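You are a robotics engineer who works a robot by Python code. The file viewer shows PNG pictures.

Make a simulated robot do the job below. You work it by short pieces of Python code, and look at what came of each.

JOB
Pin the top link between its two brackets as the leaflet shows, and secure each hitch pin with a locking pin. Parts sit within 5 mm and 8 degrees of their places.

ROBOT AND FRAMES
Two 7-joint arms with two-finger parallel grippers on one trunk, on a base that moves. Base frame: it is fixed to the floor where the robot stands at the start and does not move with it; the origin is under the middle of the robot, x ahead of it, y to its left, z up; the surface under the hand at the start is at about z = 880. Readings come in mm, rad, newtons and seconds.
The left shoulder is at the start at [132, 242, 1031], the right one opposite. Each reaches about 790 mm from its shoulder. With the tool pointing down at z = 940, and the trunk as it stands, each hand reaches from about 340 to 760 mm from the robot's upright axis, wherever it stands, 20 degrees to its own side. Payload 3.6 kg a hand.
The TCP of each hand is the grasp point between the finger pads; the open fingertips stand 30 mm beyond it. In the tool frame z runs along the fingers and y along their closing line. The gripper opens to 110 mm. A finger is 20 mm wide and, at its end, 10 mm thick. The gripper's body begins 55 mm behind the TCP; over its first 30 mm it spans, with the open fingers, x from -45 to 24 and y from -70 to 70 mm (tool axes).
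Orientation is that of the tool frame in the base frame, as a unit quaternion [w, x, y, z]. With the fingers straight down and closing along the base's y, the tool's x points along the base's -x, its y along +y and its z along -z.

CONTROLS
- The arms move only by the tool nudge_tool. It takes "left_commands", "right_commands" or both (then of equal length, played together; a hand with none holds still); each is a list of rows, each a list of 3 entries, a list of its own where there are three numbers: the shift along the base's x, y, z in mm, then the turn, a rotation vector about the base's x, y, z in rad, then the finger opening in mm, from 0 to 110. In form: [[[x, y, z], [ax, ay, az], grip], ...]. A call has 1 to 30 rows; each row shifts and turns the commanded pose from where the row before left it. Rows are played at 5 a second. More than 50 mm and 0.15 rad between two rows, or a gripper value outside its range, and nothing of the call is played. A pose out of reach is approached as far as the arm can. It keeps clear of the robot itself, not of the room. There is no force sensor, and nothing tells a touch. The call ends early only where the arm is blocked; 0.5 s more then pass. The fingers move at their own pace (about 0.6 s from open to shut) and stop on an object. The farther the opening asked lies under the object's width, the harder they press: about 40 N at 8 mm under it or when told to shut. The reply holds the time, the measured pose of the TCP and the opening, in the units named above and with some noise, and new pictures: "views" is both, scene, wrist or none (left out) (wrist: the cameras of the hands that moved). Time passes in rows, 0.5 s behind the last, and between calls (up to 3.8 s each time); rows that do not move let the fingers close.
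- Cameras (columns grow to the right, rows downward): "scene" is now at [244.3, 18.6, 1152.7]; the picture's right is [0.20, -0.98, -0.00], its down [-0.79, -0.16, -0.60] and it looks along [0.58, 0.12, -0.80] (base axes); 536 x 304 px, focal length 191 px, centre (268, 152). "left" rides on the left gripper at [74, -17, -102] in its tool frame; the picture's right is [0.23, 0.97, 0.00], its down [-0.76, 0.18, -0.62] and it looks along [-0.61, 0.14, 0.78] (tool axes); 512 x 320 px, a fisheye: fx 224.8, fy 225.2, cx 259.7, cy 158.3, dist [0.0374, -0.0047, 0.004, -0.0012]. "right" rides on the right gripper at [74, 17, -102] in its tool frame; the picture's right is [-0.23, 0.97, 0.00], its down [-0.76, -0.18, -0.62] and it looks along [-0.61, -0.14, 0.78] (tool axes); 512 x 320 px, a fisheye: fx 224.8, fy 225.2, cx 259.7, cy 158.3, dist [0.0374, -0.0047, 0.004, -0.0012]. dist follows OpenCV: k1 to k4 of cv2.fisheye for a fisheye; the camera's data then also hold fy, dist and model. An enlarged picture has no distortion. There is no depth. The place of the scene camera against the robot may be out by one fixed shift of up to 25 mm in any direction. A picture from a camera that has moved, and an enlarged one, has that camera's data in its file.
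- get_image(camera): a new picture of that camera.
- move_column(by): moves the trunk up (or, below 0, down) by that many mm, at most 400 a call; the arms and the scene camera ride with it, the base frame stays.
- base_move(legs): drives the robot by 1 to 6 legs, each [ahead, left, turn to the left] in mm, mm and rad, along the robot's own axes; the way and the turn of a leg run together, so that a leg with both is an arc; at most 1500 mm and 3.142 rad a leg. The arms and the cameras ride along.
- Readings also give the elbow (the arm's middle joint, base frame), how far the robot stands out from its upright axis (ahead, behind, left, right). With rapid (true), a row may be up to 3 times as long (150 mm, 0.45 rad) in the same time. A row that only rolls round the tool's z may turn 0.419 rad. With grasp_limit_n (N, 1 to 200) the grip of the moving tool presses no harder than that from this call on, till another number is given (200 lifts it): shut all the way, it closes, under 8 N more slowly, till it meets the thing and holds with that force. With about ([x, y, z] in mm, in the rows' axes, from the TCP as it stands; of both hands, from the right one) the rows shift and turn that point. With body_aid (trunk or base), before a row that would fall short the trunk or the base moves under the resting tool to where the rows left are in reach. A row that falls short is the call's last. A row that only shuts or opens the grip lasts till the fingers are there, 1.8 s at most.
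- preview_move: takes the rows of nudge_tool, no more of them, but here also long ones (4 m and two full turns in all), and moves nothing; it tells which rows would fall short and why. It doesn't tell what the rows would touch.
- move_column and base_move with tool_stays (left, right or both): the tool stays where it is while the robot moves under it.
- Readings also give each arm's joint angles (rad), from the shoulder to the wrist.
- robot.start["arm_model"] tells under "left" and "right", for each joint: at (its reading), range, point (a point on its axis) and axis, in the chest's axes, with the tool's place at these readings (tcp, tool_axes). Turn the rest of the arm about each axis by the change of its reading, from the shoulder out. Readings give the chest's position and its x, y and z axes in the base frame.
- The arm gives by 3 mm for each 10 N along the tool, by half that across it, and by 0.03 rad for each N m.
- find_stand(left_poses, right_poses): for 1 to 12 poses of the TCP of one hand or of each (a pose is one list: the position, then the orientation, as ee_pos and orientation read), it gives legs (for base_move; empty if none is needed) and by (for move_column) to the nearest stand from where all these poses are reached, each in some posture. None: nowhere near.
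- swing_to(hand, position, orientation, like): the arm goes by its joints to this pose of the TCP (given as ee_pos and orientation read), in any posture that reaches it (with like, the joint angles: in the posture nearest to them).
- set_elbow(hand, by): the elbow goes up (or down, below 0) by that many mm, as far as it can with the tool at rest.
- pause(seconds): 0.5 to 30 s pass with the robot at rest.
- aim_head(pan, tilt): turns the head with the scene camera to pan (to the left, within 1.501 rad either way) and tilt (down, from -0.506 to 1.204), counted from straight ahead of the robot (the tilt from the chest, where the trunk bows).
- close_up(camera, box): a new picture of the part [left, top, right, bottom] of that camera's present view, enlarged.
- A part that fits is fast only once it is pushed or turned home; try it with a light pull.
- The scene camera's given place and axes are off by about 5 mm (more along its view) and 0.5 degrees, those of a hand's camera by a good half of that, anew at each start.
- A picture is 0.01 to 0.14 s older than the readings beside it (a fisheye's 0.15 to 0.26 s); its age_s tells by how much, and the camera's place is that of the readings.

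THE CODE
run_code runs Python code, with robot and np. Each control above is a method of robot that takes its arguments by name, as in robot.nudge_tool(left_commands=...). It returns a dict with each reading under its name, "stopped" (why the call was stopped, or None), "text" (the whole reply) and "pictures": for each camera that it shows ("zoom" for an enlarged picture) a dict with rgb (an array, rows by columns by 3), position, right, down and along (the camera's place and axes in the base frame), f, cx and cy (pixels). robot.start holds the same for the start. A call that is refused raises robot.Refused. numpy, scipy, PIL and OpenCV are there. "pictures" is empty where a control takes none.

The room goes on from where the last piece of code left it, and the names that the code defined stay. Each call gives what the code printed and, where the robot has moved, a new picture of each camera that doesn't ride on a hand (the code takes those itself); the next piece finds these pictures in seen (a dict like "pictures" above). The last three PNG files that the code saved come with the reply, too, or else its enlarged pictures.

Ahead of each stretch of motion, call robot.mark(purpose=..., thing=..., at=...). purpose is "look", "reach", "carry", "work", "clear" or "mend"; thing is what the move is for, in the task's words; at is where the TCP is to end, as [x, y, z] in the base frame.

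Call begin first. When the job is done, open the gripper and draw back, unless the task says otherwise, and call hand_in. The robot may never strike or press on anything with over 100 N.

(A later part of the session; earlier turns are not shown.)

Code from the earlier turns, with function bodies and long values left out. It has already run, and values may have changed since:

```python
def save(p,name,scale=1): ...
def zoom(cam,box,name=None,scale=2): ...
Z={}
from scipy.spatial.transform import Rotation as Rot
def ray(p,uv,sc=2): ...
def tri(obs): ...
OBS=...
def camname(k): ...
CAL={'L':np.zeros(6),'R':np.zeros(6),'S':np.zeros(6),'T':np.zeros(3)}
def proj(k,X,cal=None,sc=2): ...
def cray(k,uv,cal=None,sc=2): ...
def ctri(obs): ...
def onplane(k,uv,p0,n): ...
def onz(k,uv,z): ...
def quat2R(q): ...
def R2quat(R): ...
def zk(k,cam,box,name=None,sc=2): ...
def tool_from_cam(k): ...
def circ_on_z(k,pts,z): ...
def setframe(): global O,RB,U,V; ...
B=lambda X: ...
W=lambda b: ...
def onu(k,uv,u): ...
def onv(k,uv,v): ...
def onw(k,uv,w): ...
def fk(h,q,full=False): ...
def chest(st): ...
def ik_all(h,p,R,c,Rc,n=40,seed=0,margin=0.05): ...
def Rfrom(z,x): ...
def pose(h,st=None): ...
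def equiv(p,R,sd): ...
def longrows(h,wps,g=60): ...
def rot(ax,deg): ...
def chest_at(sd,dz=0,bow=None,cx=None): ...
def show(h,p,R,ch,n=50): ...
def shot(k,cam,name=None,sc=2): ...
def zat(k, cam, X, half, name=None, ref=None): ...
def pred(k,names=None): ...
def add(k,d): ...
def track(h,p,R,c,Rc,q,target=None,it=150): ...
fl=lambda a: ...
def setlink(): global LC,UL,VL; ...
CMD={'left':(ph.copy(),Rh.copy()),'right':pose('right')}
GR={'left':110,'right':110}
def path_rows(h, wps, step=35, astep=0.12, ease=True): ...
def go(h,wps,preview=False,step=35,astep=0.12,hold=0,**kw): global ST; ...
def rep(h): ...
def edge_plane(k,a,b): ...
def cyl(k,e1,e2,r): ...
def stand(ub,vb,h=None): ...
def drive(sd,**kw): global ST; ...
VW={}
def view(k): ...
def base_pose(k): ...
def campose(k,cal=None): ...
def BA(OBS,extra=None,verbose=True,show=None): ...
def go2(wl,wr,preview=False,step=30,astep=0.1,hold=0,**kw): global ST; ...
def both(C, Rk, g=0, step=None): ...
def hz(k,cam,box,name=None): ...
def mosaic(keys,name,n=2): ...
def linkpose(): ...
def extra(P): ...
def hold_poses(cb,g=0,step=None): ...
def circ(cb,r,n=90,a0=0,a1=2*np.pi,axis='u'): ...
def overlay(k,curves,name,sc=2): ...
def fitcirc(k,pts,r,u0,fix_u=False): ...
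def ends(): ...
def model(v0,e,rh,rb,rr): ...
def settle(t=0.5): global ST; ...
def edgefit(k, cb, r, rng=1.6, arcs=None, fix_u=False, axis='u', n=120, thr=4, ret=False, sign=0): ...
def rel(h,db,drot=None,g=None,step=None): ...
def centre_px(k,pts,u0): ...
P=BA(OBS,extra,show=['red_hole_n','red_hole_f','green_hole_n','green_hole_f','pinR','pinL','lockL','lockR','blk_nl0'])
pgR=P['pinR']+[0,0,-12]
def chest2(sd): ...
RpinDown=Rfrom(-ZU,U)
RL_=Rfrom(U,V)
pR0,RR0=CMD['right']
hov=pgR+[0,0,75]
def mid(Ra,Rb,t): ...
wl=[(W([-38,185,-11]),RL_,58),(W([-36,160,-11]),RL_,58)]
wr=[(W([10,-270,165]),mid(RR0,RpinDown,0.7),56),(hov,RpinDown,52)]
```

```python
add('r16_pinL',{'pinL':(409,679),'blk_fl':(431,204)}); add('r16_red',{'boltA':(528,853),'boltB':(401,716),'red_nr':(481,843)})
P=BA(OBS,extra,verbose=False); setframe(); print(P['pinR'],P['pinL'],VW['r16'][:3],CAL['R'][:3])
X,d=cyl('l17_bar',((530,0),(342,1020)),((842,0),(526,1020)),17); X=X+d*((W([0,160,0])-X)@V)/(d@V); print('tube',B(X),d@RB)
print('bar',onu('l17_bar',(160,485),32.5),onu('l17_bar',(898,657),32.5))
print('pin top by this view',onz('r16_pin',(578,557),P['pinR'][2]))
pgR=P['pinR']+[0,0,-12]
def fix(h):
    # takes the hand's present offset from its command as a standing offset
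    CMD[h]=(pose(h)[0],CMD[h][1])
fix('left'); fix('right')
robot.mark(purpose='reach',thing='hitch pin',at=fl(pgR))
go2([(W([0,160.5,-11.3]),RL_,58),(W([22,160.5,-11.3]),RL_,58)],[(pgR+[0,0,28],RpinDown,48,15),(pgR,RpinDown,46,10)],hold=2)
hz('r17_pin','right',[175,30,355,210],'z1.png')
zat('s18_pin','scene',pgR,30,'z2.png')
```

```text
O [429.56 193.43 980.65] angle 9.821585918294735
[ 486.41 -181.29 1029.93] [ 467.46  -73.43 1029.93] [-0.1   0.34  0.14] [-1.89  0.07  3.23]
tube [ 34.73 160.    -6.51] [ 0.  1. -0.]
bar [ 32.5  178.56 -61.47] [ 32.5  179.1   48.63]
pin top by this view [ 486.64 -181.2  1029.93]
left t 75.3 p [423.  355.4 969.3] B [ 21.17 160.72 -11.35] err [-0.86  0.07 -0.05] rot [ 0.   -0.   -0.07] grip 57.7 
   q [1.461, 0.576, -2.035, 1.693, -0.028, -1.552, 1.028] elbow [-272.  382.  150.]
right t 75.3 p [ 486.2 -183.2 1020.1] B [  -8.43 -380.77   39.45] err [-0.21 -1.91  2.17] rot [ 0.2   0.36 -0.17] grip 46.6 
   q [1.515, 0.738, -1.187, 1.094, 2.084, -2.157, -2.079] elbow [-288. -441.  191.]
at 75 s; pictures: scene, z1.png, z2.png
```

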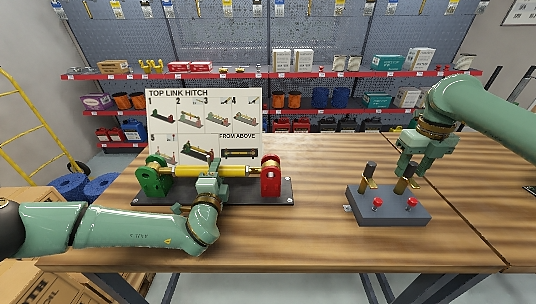

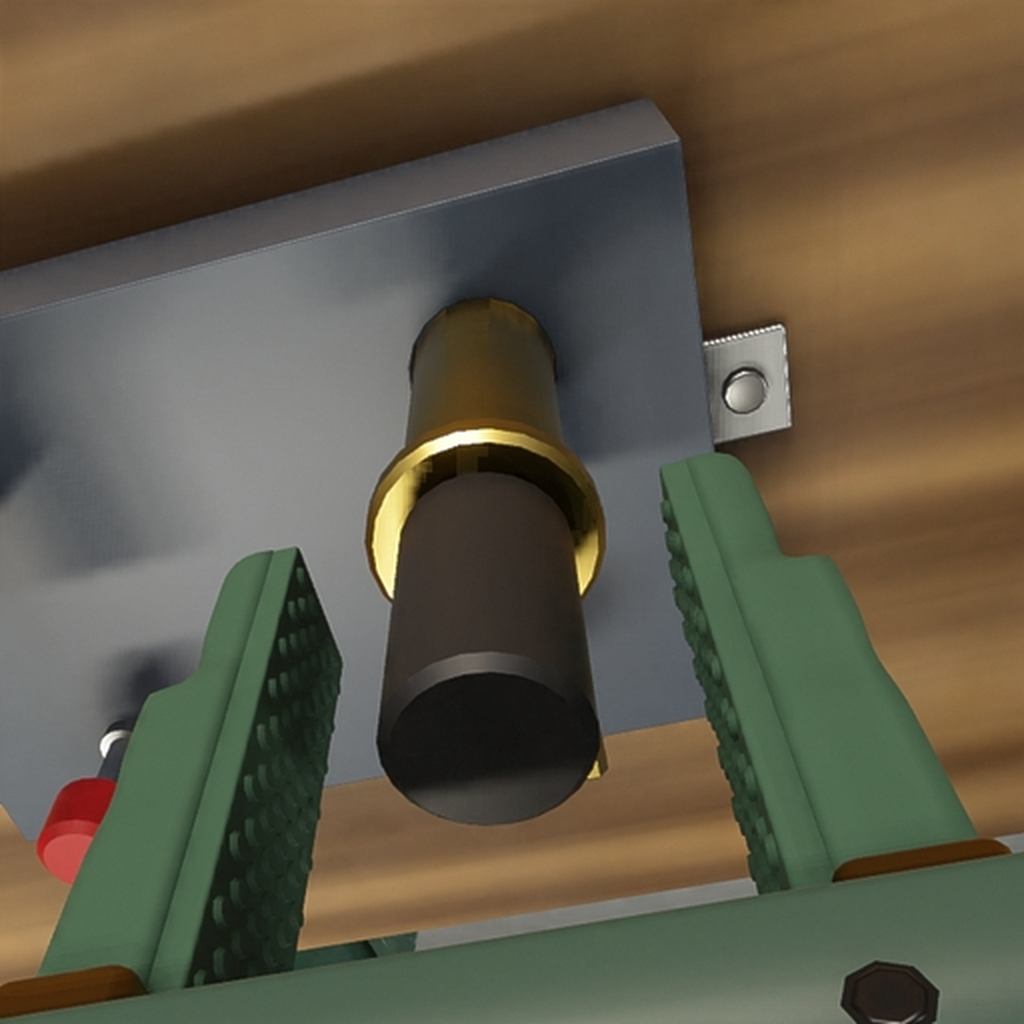

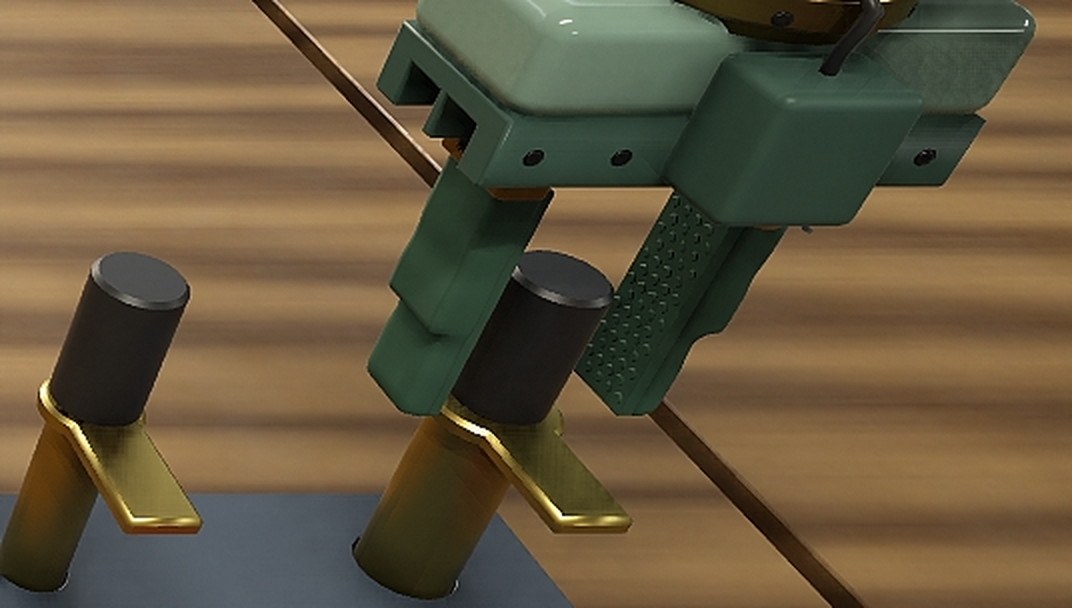

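```python
p_,R_=pose('right'); o,_=campose('r17_pin')
X=onz('r17_pin',(488,748),P['pinR'][2]); print('pin top',X,'hand by camera',Z['r17_pin']['position']-R_@[74,17,-103],p_)
X,d=cyl('r17_pin',((399,550),(378,735)),((574,530),(600,725)),12); X=X+d*(1010-X[2])/d[2]; print('handle',X,d,R_.T@(X-(Z['r17_pin']['position']-R_@[74,17,-103])))
hz('l18_bar','left',[190,20,370,200],'z1.png')
for k in ('r17_pin','l18_bar','l17_bar','r16_pin'):
    p_,R_=Z[k]['tool']; print(k,R_.T@(Z[k]['position']-p_))
```

```text
pin top [ 486.61 -181.62 1029.93] hand by camera [ 485.35 -182.58 1019.3 ] [ 486.2 -183.2 1020.1]
handle [ 486.02 -181.8  1010.  ] [ 0.01 -0.   -1.  ] [ 0.85 -0.61  9.3 ]
r17_pin [  73.27   16.25 -102.19]
l18_bar [  72.88  -16.8  -103.56]
l17_bar [  73.6   -14.5  -103.03]
r16_pin [  72.92   17.8  -102.52]
at 75 s; pictures: z1.png
```

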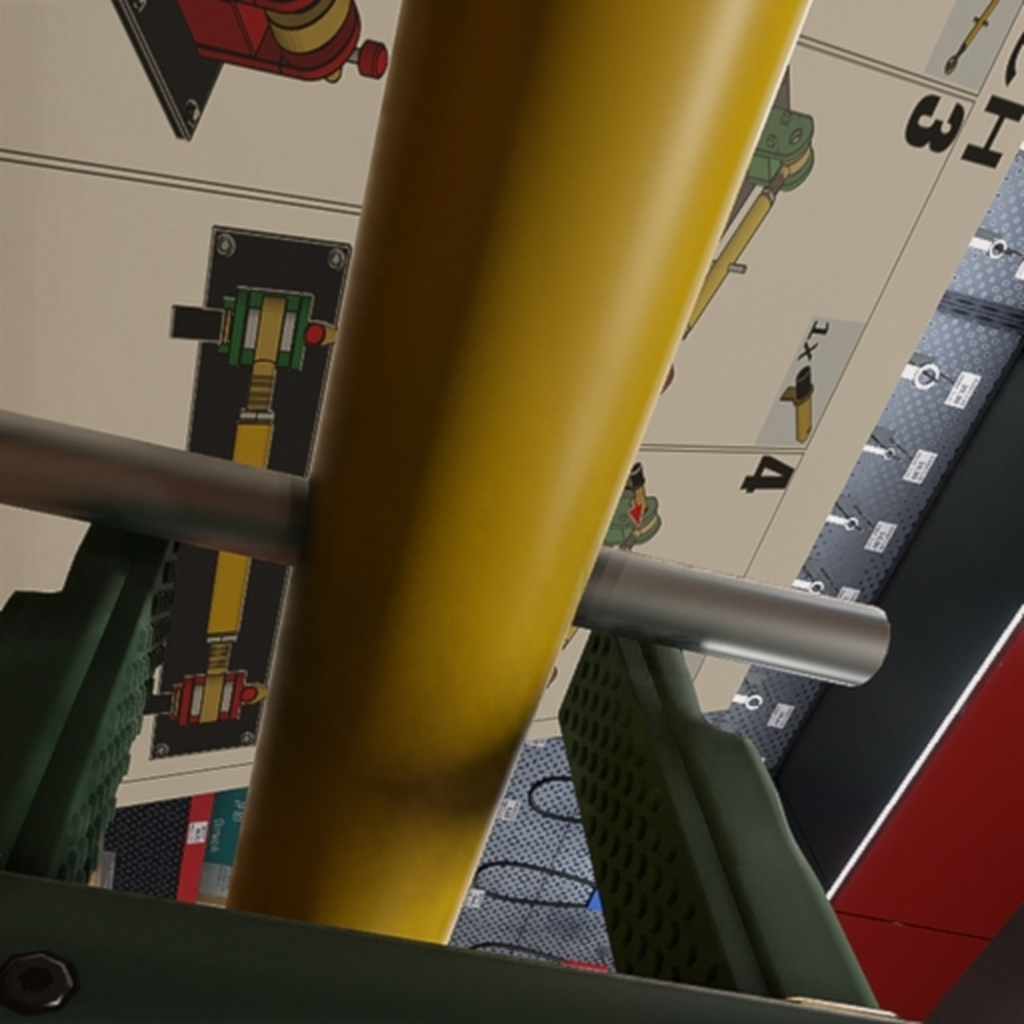

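```python
MNT={}
for h,c_ in (('left','l'),('right','r')):
    Rs=[Z[k]['tool'][1].T@base_pose(k)[1] for k in Z if k[0]==c_ and 'tool' in Z[k] and 'eye' not in k and 'tmp' not in k]
    ps=[Z[k]['tool'][1].T@(Z[k]['position']-Z[k]['tool'][0]) for k in Z if k[0]==c_ and 'tool' in Z[k] and 'eye' not in k and 'tmp' not in k]
    print(h,len(ps),np.mean(ps,0),np.std(ps,0))
    MNT[c_]=(np.array([73.8,-17 if c_=='l' else 17,-102.4]),Rot.from_matrix(np.array(Rs)).mean().as_matrix())
def toolof(k):
    o,Rm=base_pose(k); R=Rm@MNT[k[0]][1].T; return o-R@MNT[k[0]][0],R
def T(k,X): p,R=toolof(k); return R.T@(np.array(X)-p)
def Td(k,d): return toolof(k)[1].T@d
X,d=cyl('l18_bar',((403,0),(228,905)),((811,0),(446,940)),17); X=X+d*((W([0,160,0])-X)@V)/(d@V); print('tube',B(X),T('l18_bar',X),Td('l18_bar',d))
ty=T('l18_bar',X)[1]
print('tool y in B',pose('left')[1][:,1]@RB)
robot.mark(purpose='reach',thing='hitch pin',at=fl(pgR))
dz=float(ty*(pose('left')[1][2,1]))
go2([rel('left',[0,0,dz],g=44)],[rel('right',[0.5,0.6,-1],g=34)])
ST=robot.nudge_tool(left_commands=[[[0,0,0],[0,0,0],0]],right_commands=[[[0,0,0],[0,0,0],0]]); GR.update(left=0,right=0); rep('left'); rep('right')
hz('r18_pin','right',[175,30,355,210],'z1.png'); hz('l19_bar','left',[190,20,370,200],'z2.png')
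```

```text
left 34 [  74.21  -16.8  -103.32] [0.9  1.31 0.67]
right 30 [  73.62   16.79 -102.66] [0.76 1.23 0.9 ]
tube [ 33.6  160.    -8.07] [-0.12  2.93 13.4 ] [ 1.   -0.   -0.02]
tool y in B [0. 0. 1.]
left t 76.0 p [423.5 355.3 972.9] B [ 21.64 160.53  -7.75] err [-0.36 -0.03  0.62] rot [ 0.   -0.   -0.07] grip 43.6 
   q [1.468, 0.581, -2.033, 1.702, -0.024, -1.548, 1.021] elbow [-270.  384.  148.]
right t 76.0 p [ 486.1 -182.7 1017.8] B [  -8.45 -380.26   37.15] err [-0.7  -2.09  0.87] rot [ 0.2   0.36 -0.17] grip 33.4 
   q [1.511, 0.735, -1.187, 1.091, 2.08, -2.154, -2.08] elbow [-289. -442.  189.]
left t 76.6 p [422.1 354.7 971.9] B [ 20.16 160.18  -8.75] err [-1.76 -0.63 -0.38] rot [-0.01  0.11 -0.06] grip 32.3 
   q [1.468, 0.583, -2.032, 1.703, -0.024, -1.548, 1.021] elbow [-271.  383.  148.]
right t 76.6 p [ 486. -183. 1018.] B [  -8.6  -380.54   37.35] err [-0.8  -2.39  1.07] rot [ 0.2   0.36 -0.17] grip 23.0 
   q [1.511, 0.735, -1.187, 1.094, 2.082, -2.155, -2.079] elbow [-288. -439.  191.]
at 77 s; pictures: scene, z1.png, z2.png
```

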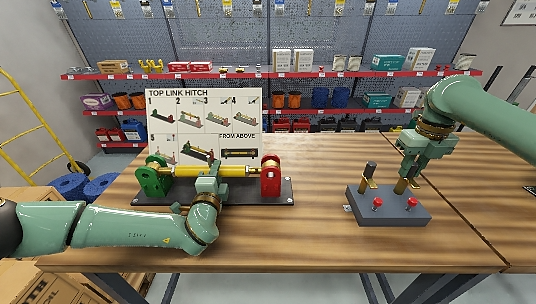

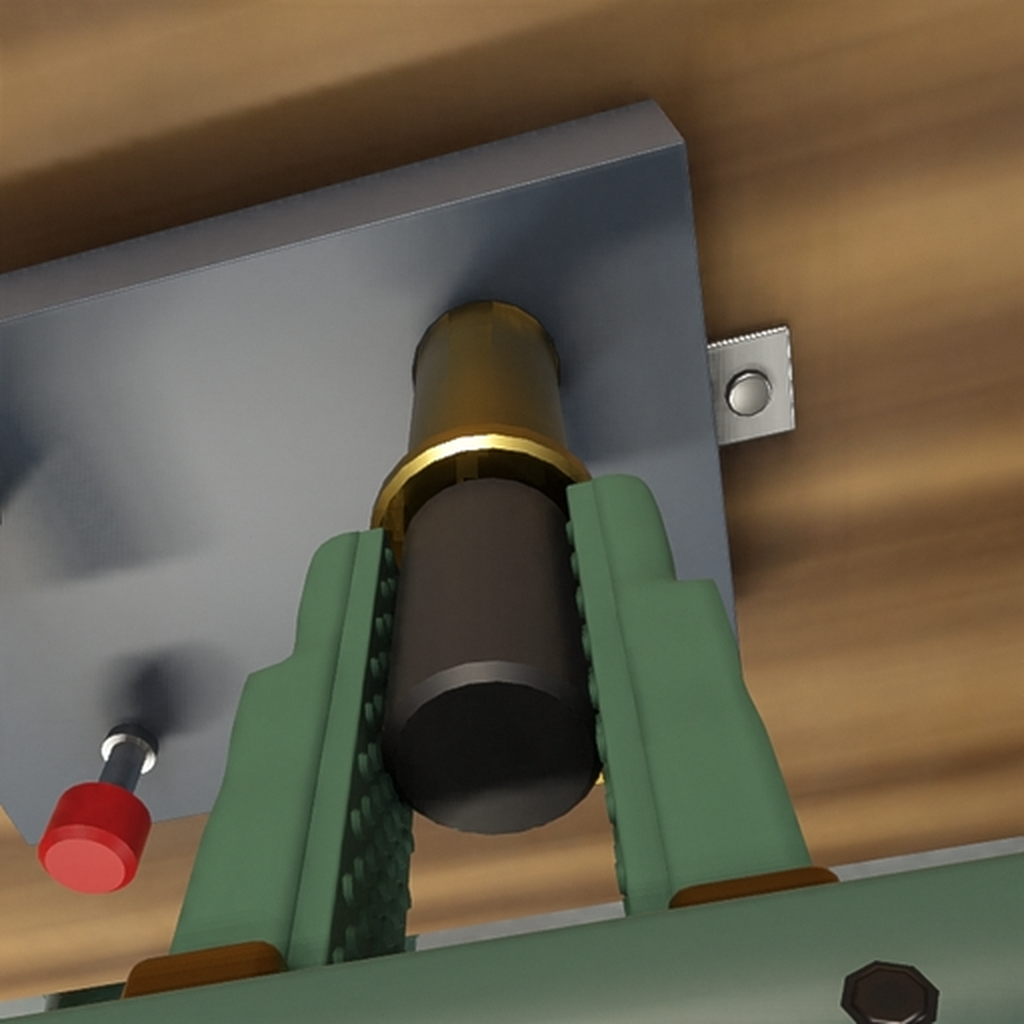

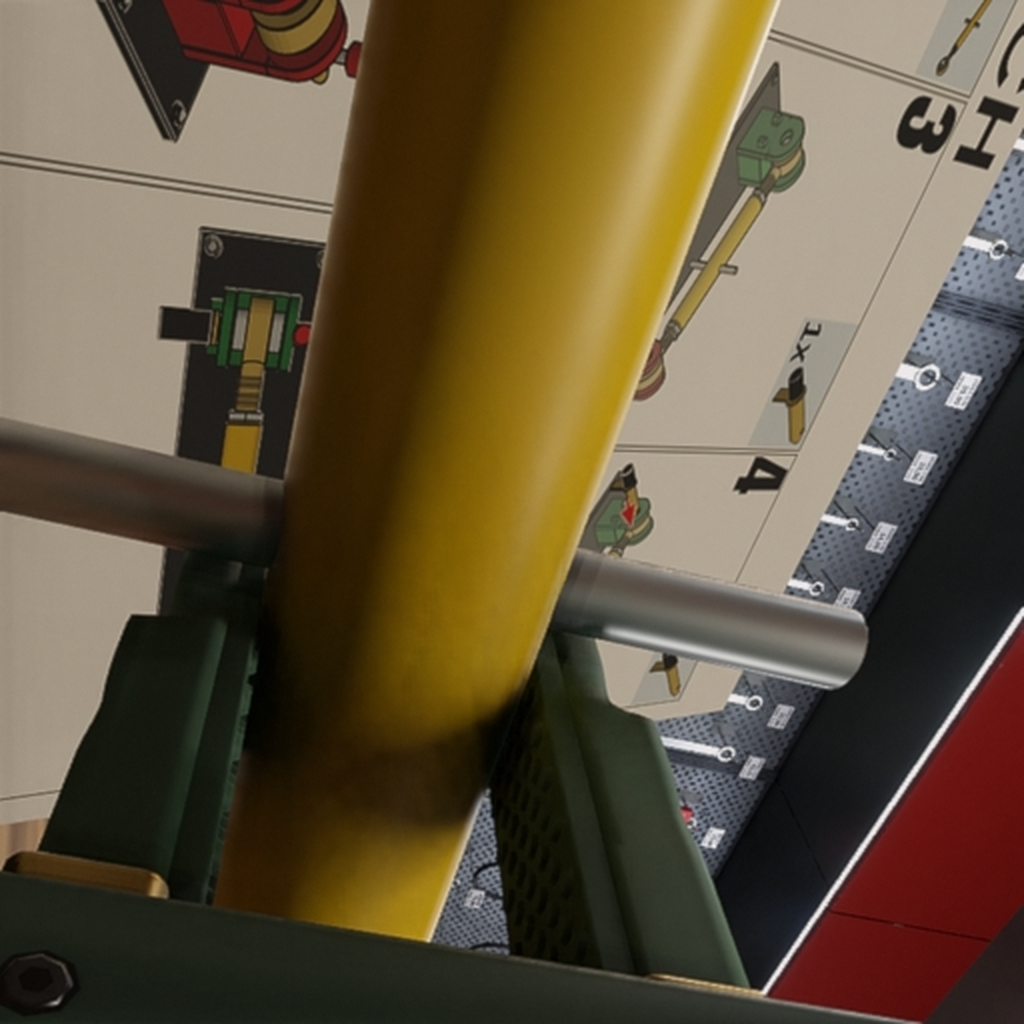

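```python
robot.mark(purpose='carry',thing='hitch pin',at=fl(W([-34,0,0])))
GPR=pose('right'); GPL=pose('left')
go2([rel('left',[0,0,2]),rel('left',[0,0,9])],[rel('right',[0,0,12],step=6),rel('right',[0,0,70],step=15)],hold=2)
hz('r19_pin','right',[175,30,355,210],'z1.png')
zat('s19_pin','scene',pgR+[0,0,0],35,'z2.png')
zat('s19_red','scene',W([0,0,0]),25,'z3.png')
```

```text
left t 79.4 p [423.8 354.9 980.4] B [ 21.87 160.09  -0.25] err [-0.06 -0.43 -0.88] rot [-0.07  0.17 -0.01] grip 32.3 
   q [1.497, 0.588, -2.042, 1.728, 0.003, -1.555, 1.014] elbow [-270.  385.  155.]
right t 79.4 p [ 484.4 -181.1 1087.2] B [  -9.85 -378.39  106.55] err [-2.4  -0.49  0.27] rot [ 0.19  0.48 -0.17] grip 23.1 
   q [1.688, 0.731, -1.262, 1.065, 2.271, -2.314, -1.977] elbow [-287. -436.  231.]
at 79 s; pictures: scene, z1.png, z2.png, z3.png
```

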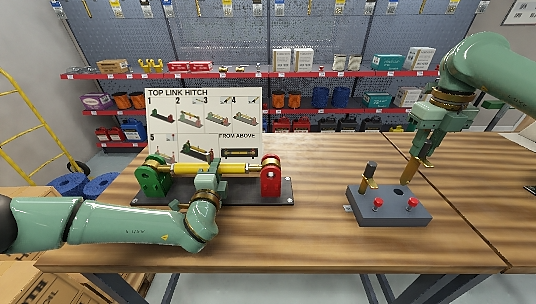

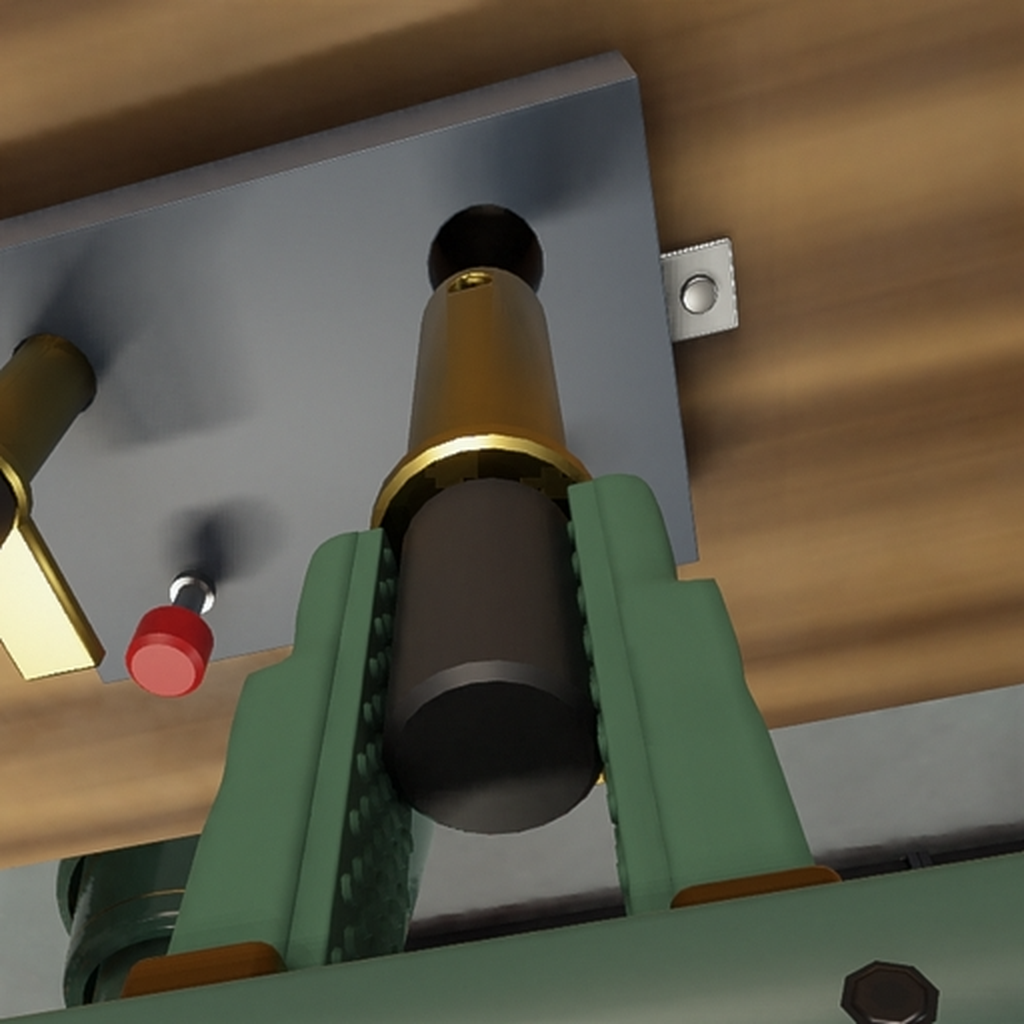

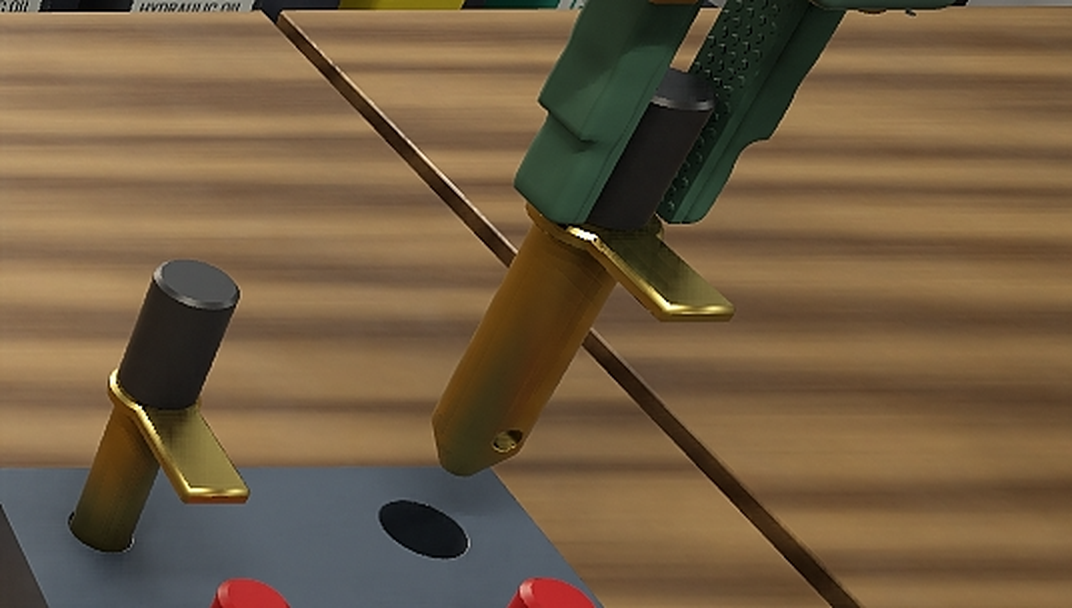

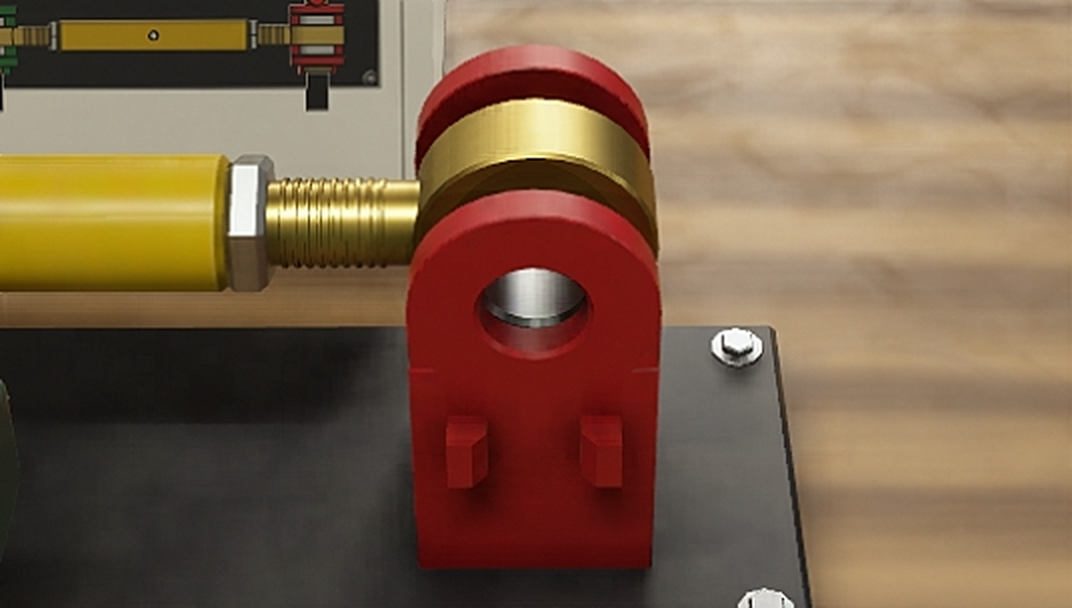

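```python
pz=B(pose('right')[0]); print('tcp',pz)
print('tip',onv('s19_pin',(462,462),-379),'cross hole',onv('s19_pin',(507,440),-379),'handle top',onv('s19_pin',(678,88),-379),'flag end',onv('s19_pin',(697,308),-379),onv('s19_pin',(697,321),-379))
X,d=cyl('r19_pin',((424,310),(409,447)),((548,320),(565,450)),12.6); print('shank',T('r19_pin',X+d*(1000-X[2])/d[2]),Td('r19_pin',d))
print('cross hole in tool',T('r19_pin',ctri([('r19_pin',(470,283))]*1+[('r19_pin',(470,283))])[0]) if 0 else T('r19_pin',onplane('r19_pin',(470,283),toolof('r19_pin')[0]+toolof('r19_pin')[1]@[12.3,0,0],toolof('r19_pin')[1][:,0])))
tl=lambda a: rot(V,-a)@RpinDown
fix('right')
wr=[(W([-50,-372,140]),tl(30),0),(W([-125,-290,145]),tl(68),0),(W([-158,-130,85]),tl(90),0),(W([-160,-25,15]),tl(90),0),(W([-156,0,0]),tl(90),0,15)]
go('right',wr,preview=True,step=35,astep=0.12)
```

```text
tcp [  -9.85 -378.39  106.55]
tip [ -10.63 -379.    -26.06] cross hole [ -21.37 -379.     -5.62] handle top [ -12.93 -379.    120.94] flag end [ -52.9  -379.     74.87] [ -54.95 -379.     71.95]
shank [ 0.51 -0.38 87.29] [0.04 0.01 1.  ]
cross hole in tool [ 12.3   -0.51 118.14]
22 right hand would fall short: row 11, 12, 13, 14, 15, 16 (row 11: joint 4 at its end (1 is at the shoulder); short by 5.0 mm and 0.017 rad; another posture of the arm reaches the last pose; with body_aid the robot looks for a place from which the rows are in reach)
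at 79 s; pictures: scene
```

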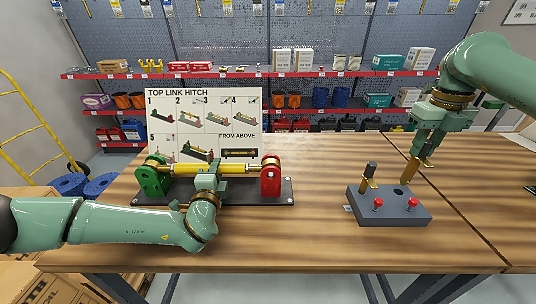

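```python
wr=[(W([-25,-360,150]),tl(22),0),(W([-55,-265,165]),tl(52),0),(W([-112,-130,95]),tl(80),0),(W([-152,-45,25]),tl(90),0),(W([-154,0,0]),tl(90),0,15)]
go('right',wr,preview=True,step=35,astep=0.12)
```

```text
22 every row is in reach
at 79 s; pictures: scene
```

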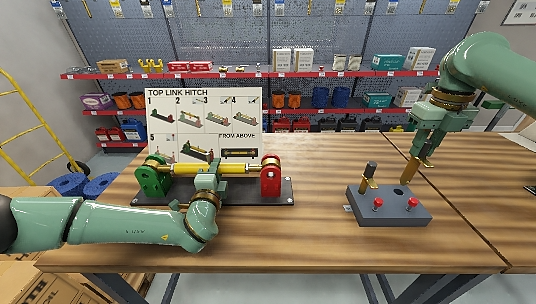

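```python
go('right',wr,step=35,astep=0.12,hold=2); rep('left')
hz('r20_pin','right',[175,30,355,210],'z1.png')
hz('r20_tip','right',[220,45,300,125],'z2.png')
zat('s20_red','scene',W([-20,0,0]),30,'z3.png')
```

```text
right t 84.7 p [278.5 167.5 981.4] B [-153.27    0.22    0.75] err [0.69 0.34 0.75] rot [ 0.03  0.57 -0.  ] grip 23.1 
   q [0.925, 0.213, -1.655, 1.953, -0.04, -2.175, -0.871] elbow [-315. -290.    3.]
left t 84.7 p [423.6 355.2 980.1] B [ 21.73 160.42  -0.55] err [-0.26 -0.13 -1.18] rot [-0.07  0.17 -0.01] grip 32.3 
   q [1.496, 0.586, -2.044, 1.724, 0.002, -1.555, 1.014] elbow [-270.  381.  156.]
at 85 s; pictures: scene, z1.png, z2.png, z3.png
```

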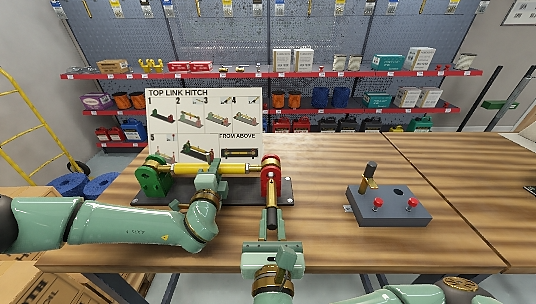

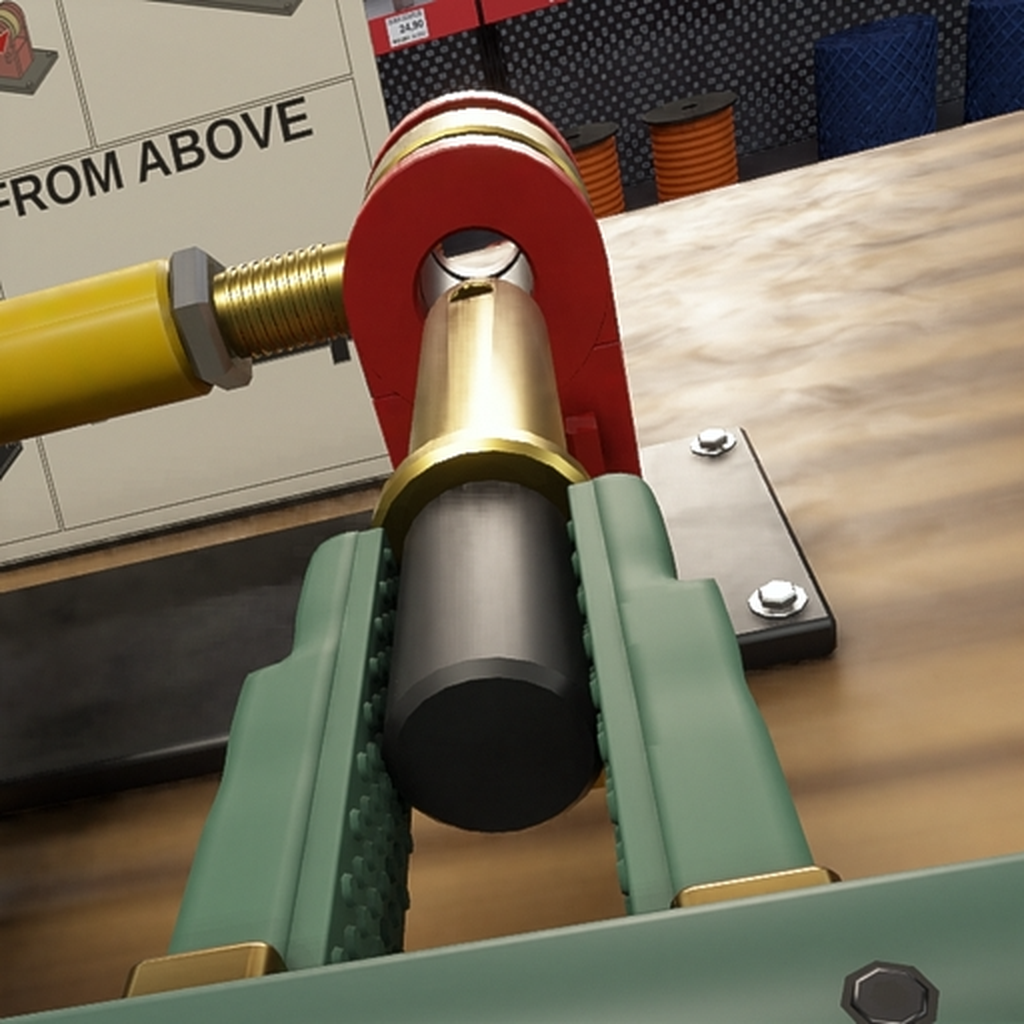

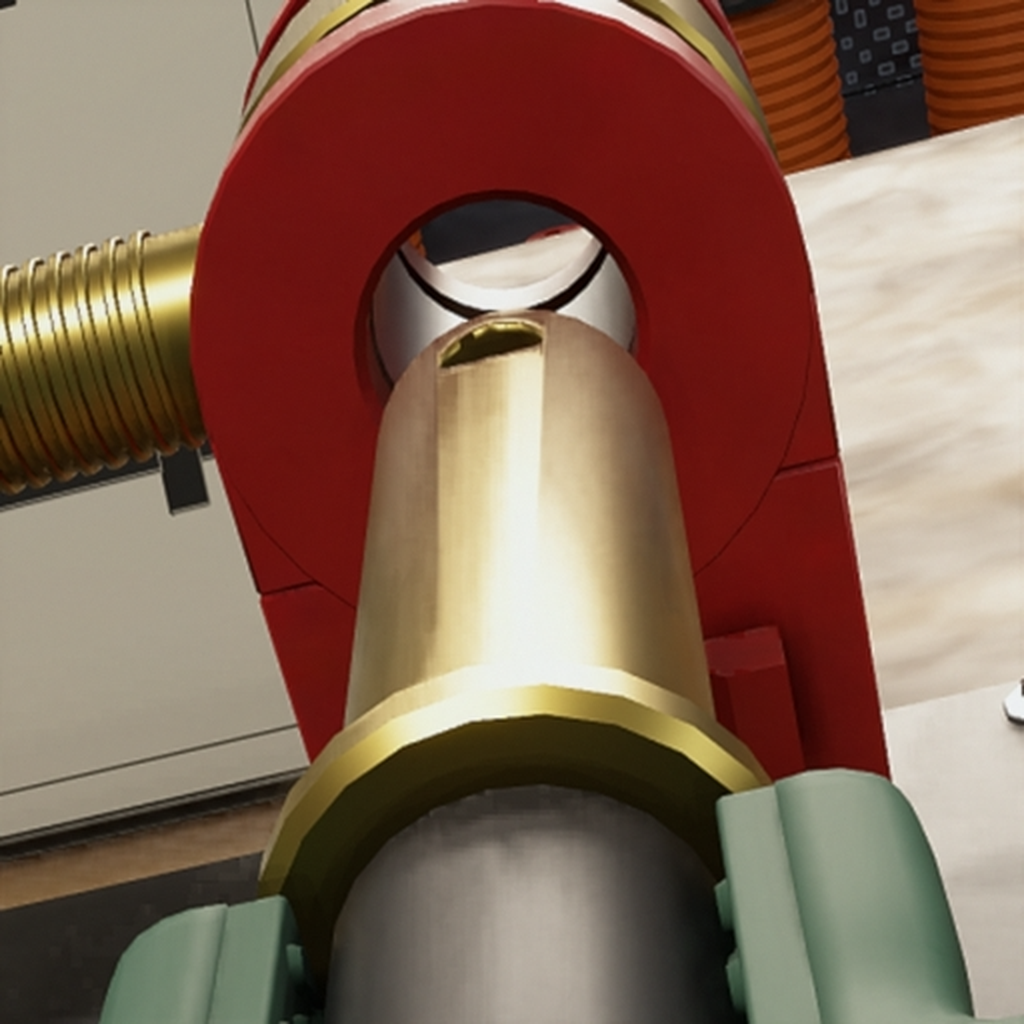

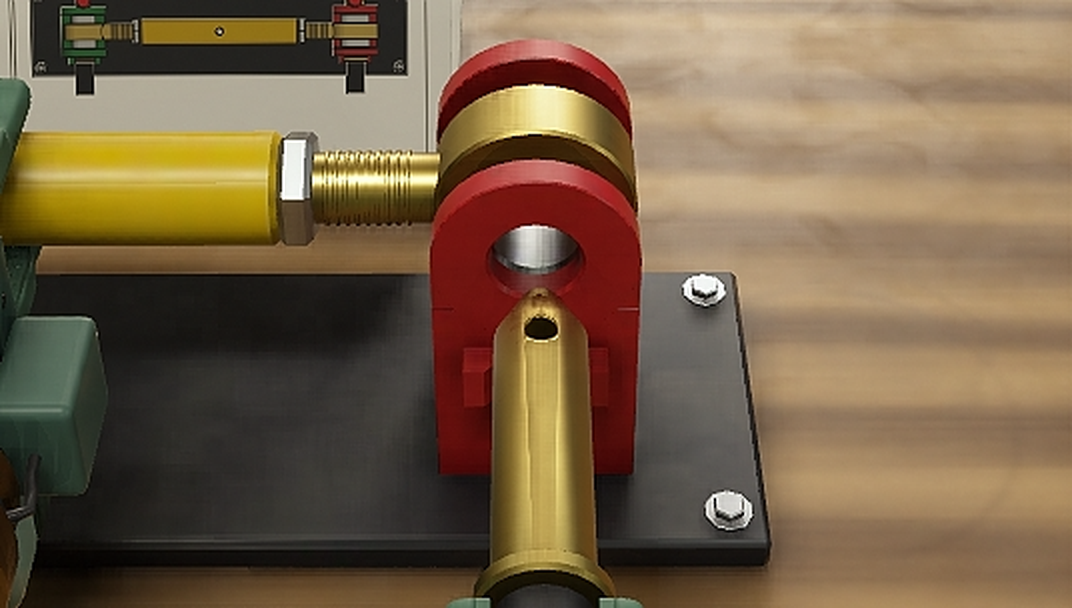

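```python
k='r20_tip'
print('hole',fitcirc(k,[(500,189),(430,207),(375,262),(353,330),(360,380),(570,203),(630,260),(651,330),(648,370)],14.3,0,True))
print('ear',fitcirc(k,[(191,300),(205,215),(250,125),(330,45),(420,5),(560,10),(650,45),(730,115),(790,205),(812,310),(800,415),(778,472),(695,575),(315,582),(240,500),(203,410)],29.5,0,True))
print('far bore end',fitcirc(k,[(400,250),(430,295),(470,315),(530,313),(580,295),(608,255)],12.9,54,True), 'far hole front',fitcirc(k,[(405,245),(440,290),(490,308),(545,303),(585,278),(603,250)],13.2,58,True))
tp,tR=toolof(k); print('tool',B(tp),tR.T@RB)
for zt,uv,r_ in ((118,(491,343),12.4),(36.5,(520,665),16.7),(-12,None,0)):
    if uv: print(zt,B(onplane(k,uv,tp+tR@[0,0,zt],tR[:,2]))-[0,0,r_])
print('handle end',B(onplane('r20_pin',(491,755),toolof('r20_pin')[0]+toolof('r20_pin')[1]@[0,0,-12],tR[:,2])),B(toolof('r20_pin')[0]))
X,d=cyl(k,((383,410),(345,725)),((668,420),(712,700)),12.6); 
for u_ in (-110,-40): print('axis',B(X+d*((W([u_,0,0])-X)@U)/(d@U)))
print('scene: hole',fitcirc('s20_red',[(486,262),(500,234),(535,224),(570,234),(585,260),(570,288),(500,288)],14.3,0,True),'cross',onw('s20_red',(541,327),11),'collar',onw('s20_red',(475,600),0),onw('s20_red',(614,600),0))
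```

```text
hole (array([14.21,  0.61,  0.9 ]), np.float64(0.16))
ear (array([29.71,  0.89,  0.89]), np.float64(0.53))
far bore end (array([13.39, -0.06,  0.96]), np.float64(0.44)) far hole front (array([12.94, -0.05,  0.38]), np.float64(0.17))
tool [-153.94   -1.02    2.09] [[ 0.01 -0.    1.  ]
 [-0.   -1.   -0.  ]
 [ 1.   -0.   -0.01]]
118 [-35.86  -0.8   -0.48]
36.5 [-117.33   -3.75    1.72]
handle end [-165.93   -0.49    3.96] [-153.94   -1.02    2.09]
axis [-110.     -0.71    1.92]
axis [-40.    -1.02   0.74]
scene: hole (array([14.17,  0.07, -1.15]), np.float64(0.23)) cross [-38.59  -1.16  11.  ] collar [-117.25   14.98    0.  ] [-117.31  -17.42    0.  ]
at 85 s; pictures: none, as the robot has not moved
```

```python
robot.mark(purpose='work',thing='hitch pin',at=fl(W([-39,0,0])))
u0=B(pose('right')[0])[0]-B(CMD['right'][0])[0]
go('right',[rel('right',[18,1.4,-1.9],rot(V,-1.3),step=6)])
def push(h,total,seg=18,step=6,lim=5,dirb=(1,0,0)):
    done=0; dirb=np.array(dirb,float); e0=(B(CMD[h][0])-B(pose(h)[0]))@dirb
    while done<total-1e-6:
        s=min(seg,total-done)
        if not go(h,[rel(h,dirb*s,step=step)]): return False
        done+=s; lag=(B(CMD[h][0])-B(pose(h)[0]))@dirb-e0; print('   done',done,'lag',round(lag,1))
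        if lag>lim: return False
    return True
ok=push('right',36)
settle(); rep('left')
hz('r21_pin','right',[175,30,355,210],'z1.png')
zat('s21_red','scene',W([0,0,0]),30,'z3.png')
```

```text
right t 85.8 p [297.1 170.8 978.4] B [-134.38    0.3    -2.25] err [ 1.79 -0.81 -0.35] rot [-0.07  0.4  -0.17] grip 23.1 
   q [0.976, 0.209, -1.676, 1.894, -0.033, -2.135, -0.838] elbow [-306. -285.   17.]
right t 86.9 p [314.2 174.9 979.5] B [-116.83    1.42   -1.15] err [1.15 0.22 0.75] rot [-0.17  0.55 -0.09] grip 23.1 
   q [1.009, 0.211, -1.669, 1.852, -0.023, -2.08, -0.841] elbow [-299. -283.   24.]
   done 18 lag 0.5
right t 87.9 p [332.8 177.1 979.1] B [-98.12   0.42  -1.55] err [ 2.02 -0.65  0.35] rot [-0.15  0.39 -0.09] grip 23.1 
   q [1.04, 0.208, -1.667, 1.803, -0.023, -2.025, -0.838] elbow [-293. -288.   32.]
   done 36 lag -0.3
left t 88.4 p [423.6 355.2 980.2] B [ 21.73 160.42  -0.45] err [-0.26 -0.13 -1.08] rot [-0.2   0.27 -0.01] grip 32.3 
   q [1.496, 0.588, -2.042, 1.726, 0.002, -1.553, 1.016] elbow [-270.  381.  156.]
at 88 s; pictures: scene, z1.png, z3.png
```

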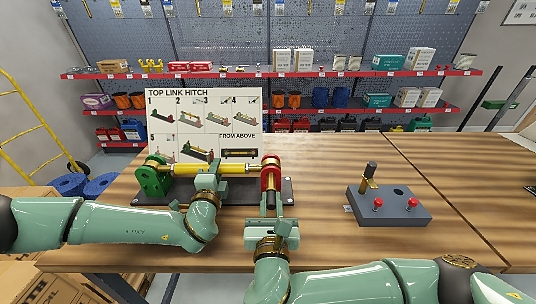

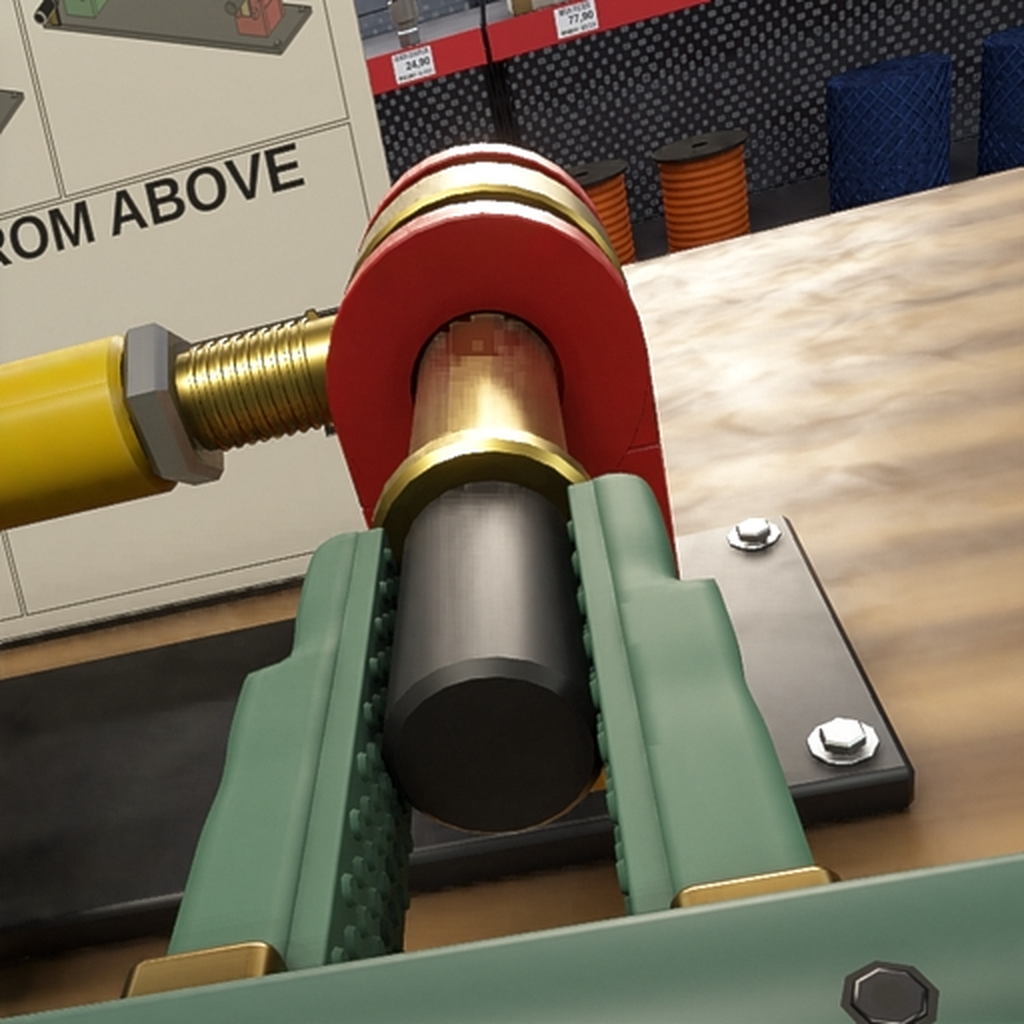

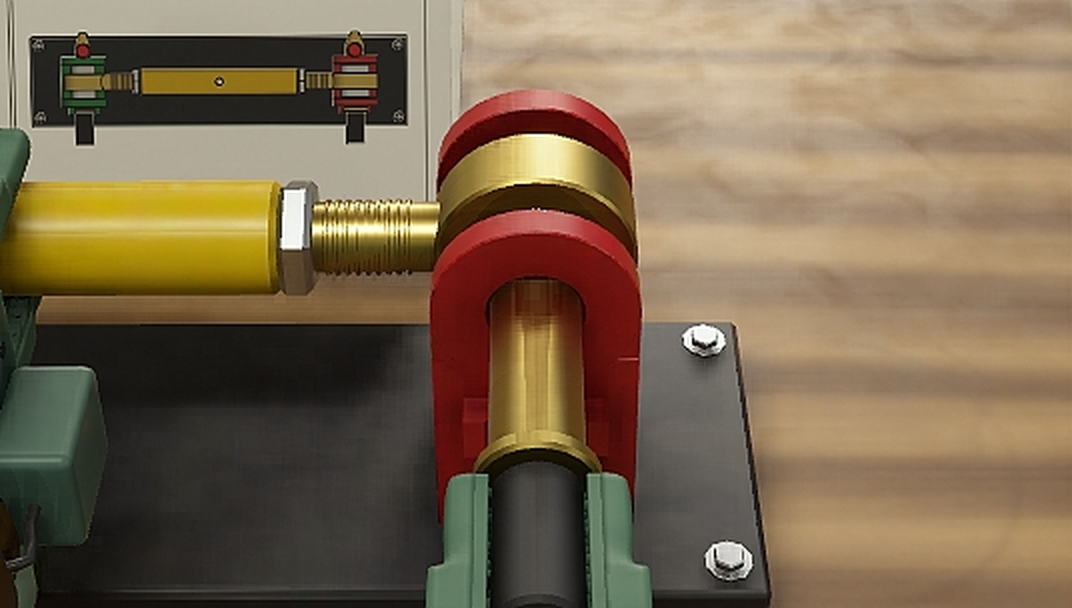

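```python
ok=push('right',54,seg=18)
if ok: push('right',8,step=4)
settle(); rep('right'); rep('left')
hz('r22_pin','right',[175,30,355,210],'z1.png')
zat('s22_red','scene',W([20,0,0]),28,'z3.png')
```

```text
right t 89.8 p [350.2 178.6 978.5] B [-80.72  -1.07  -2.15] err [ 1.68 -2.22 -0.25] rot [-0.07  0.32  0.16] grip 23.1 
   q [1.072, 0.208, -1.667, 1.756, -0.021, -1.969, -0.838] elbow [-286. -290.   42.]
   done 18 lag 0.4
right t 90.7 p [367.2 183.4 978.4] B [-63.15   0.76  -2.25] err [ 0.94 -0.49 -0.35] rot [-0.14  0.23 -0.09] grip 23.1 
   q [1.1, 0.199, -1.667, 1.702, -0.019, -1.913, -0.838] elbow [-278. -286.   46.]
   done 36 lag 0.8
right t 91.7 p [383.9 186.8 978.7] B [-46.12   1.26  -1.95] err [-0.09 -0.16 -0.05] rot [-0.15  0.39  0.07] grip 23.1 
   q [1.143, 0.19, -1.684, 1.646, 0.0, -1.864, -0.822] elbow [-273. -282.   57.]
   done 54 lag 1.8
right t 92.4 p [390.4 185.9 979.8] B [-39.87  -0.74  -0.85] err [-1.48 -2.42  1.05] rot [-0.07  0.4  -0.17] grip 23.1 
   q [1.152, 0.183, -1.684, 1.62, -0.002, -1.84, -0.822] elbow [-272. -278.   61.]
   done 8 lag 1.7
right t 92.9 p [390.4 185.8 979.8] B [-39.88  -0.83  -0.85] err [-1.48 -2.52  1.05] rot [-0.15  0.39 -0.09] grip 23.1 
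   q [1.152, 0.183, -1.684, 1.62, -0.002, -1.84, -0.822] elbow [-272. -278.   61.]
left t 92.9 p [423.3 355.3 980.3] B [ 21.45 160.57  -0.35] err [-0.56 -0.03 -0.98] rot [-0.03  0.34 -0.06] grip 32.3 
   q [1.496, 0.586, -2.042, 1.724, 0.002, -1.553, 1.016] elbow [-270.  381.  156.]
at 93 s; pictures: scene, z1.png, z3.png
```

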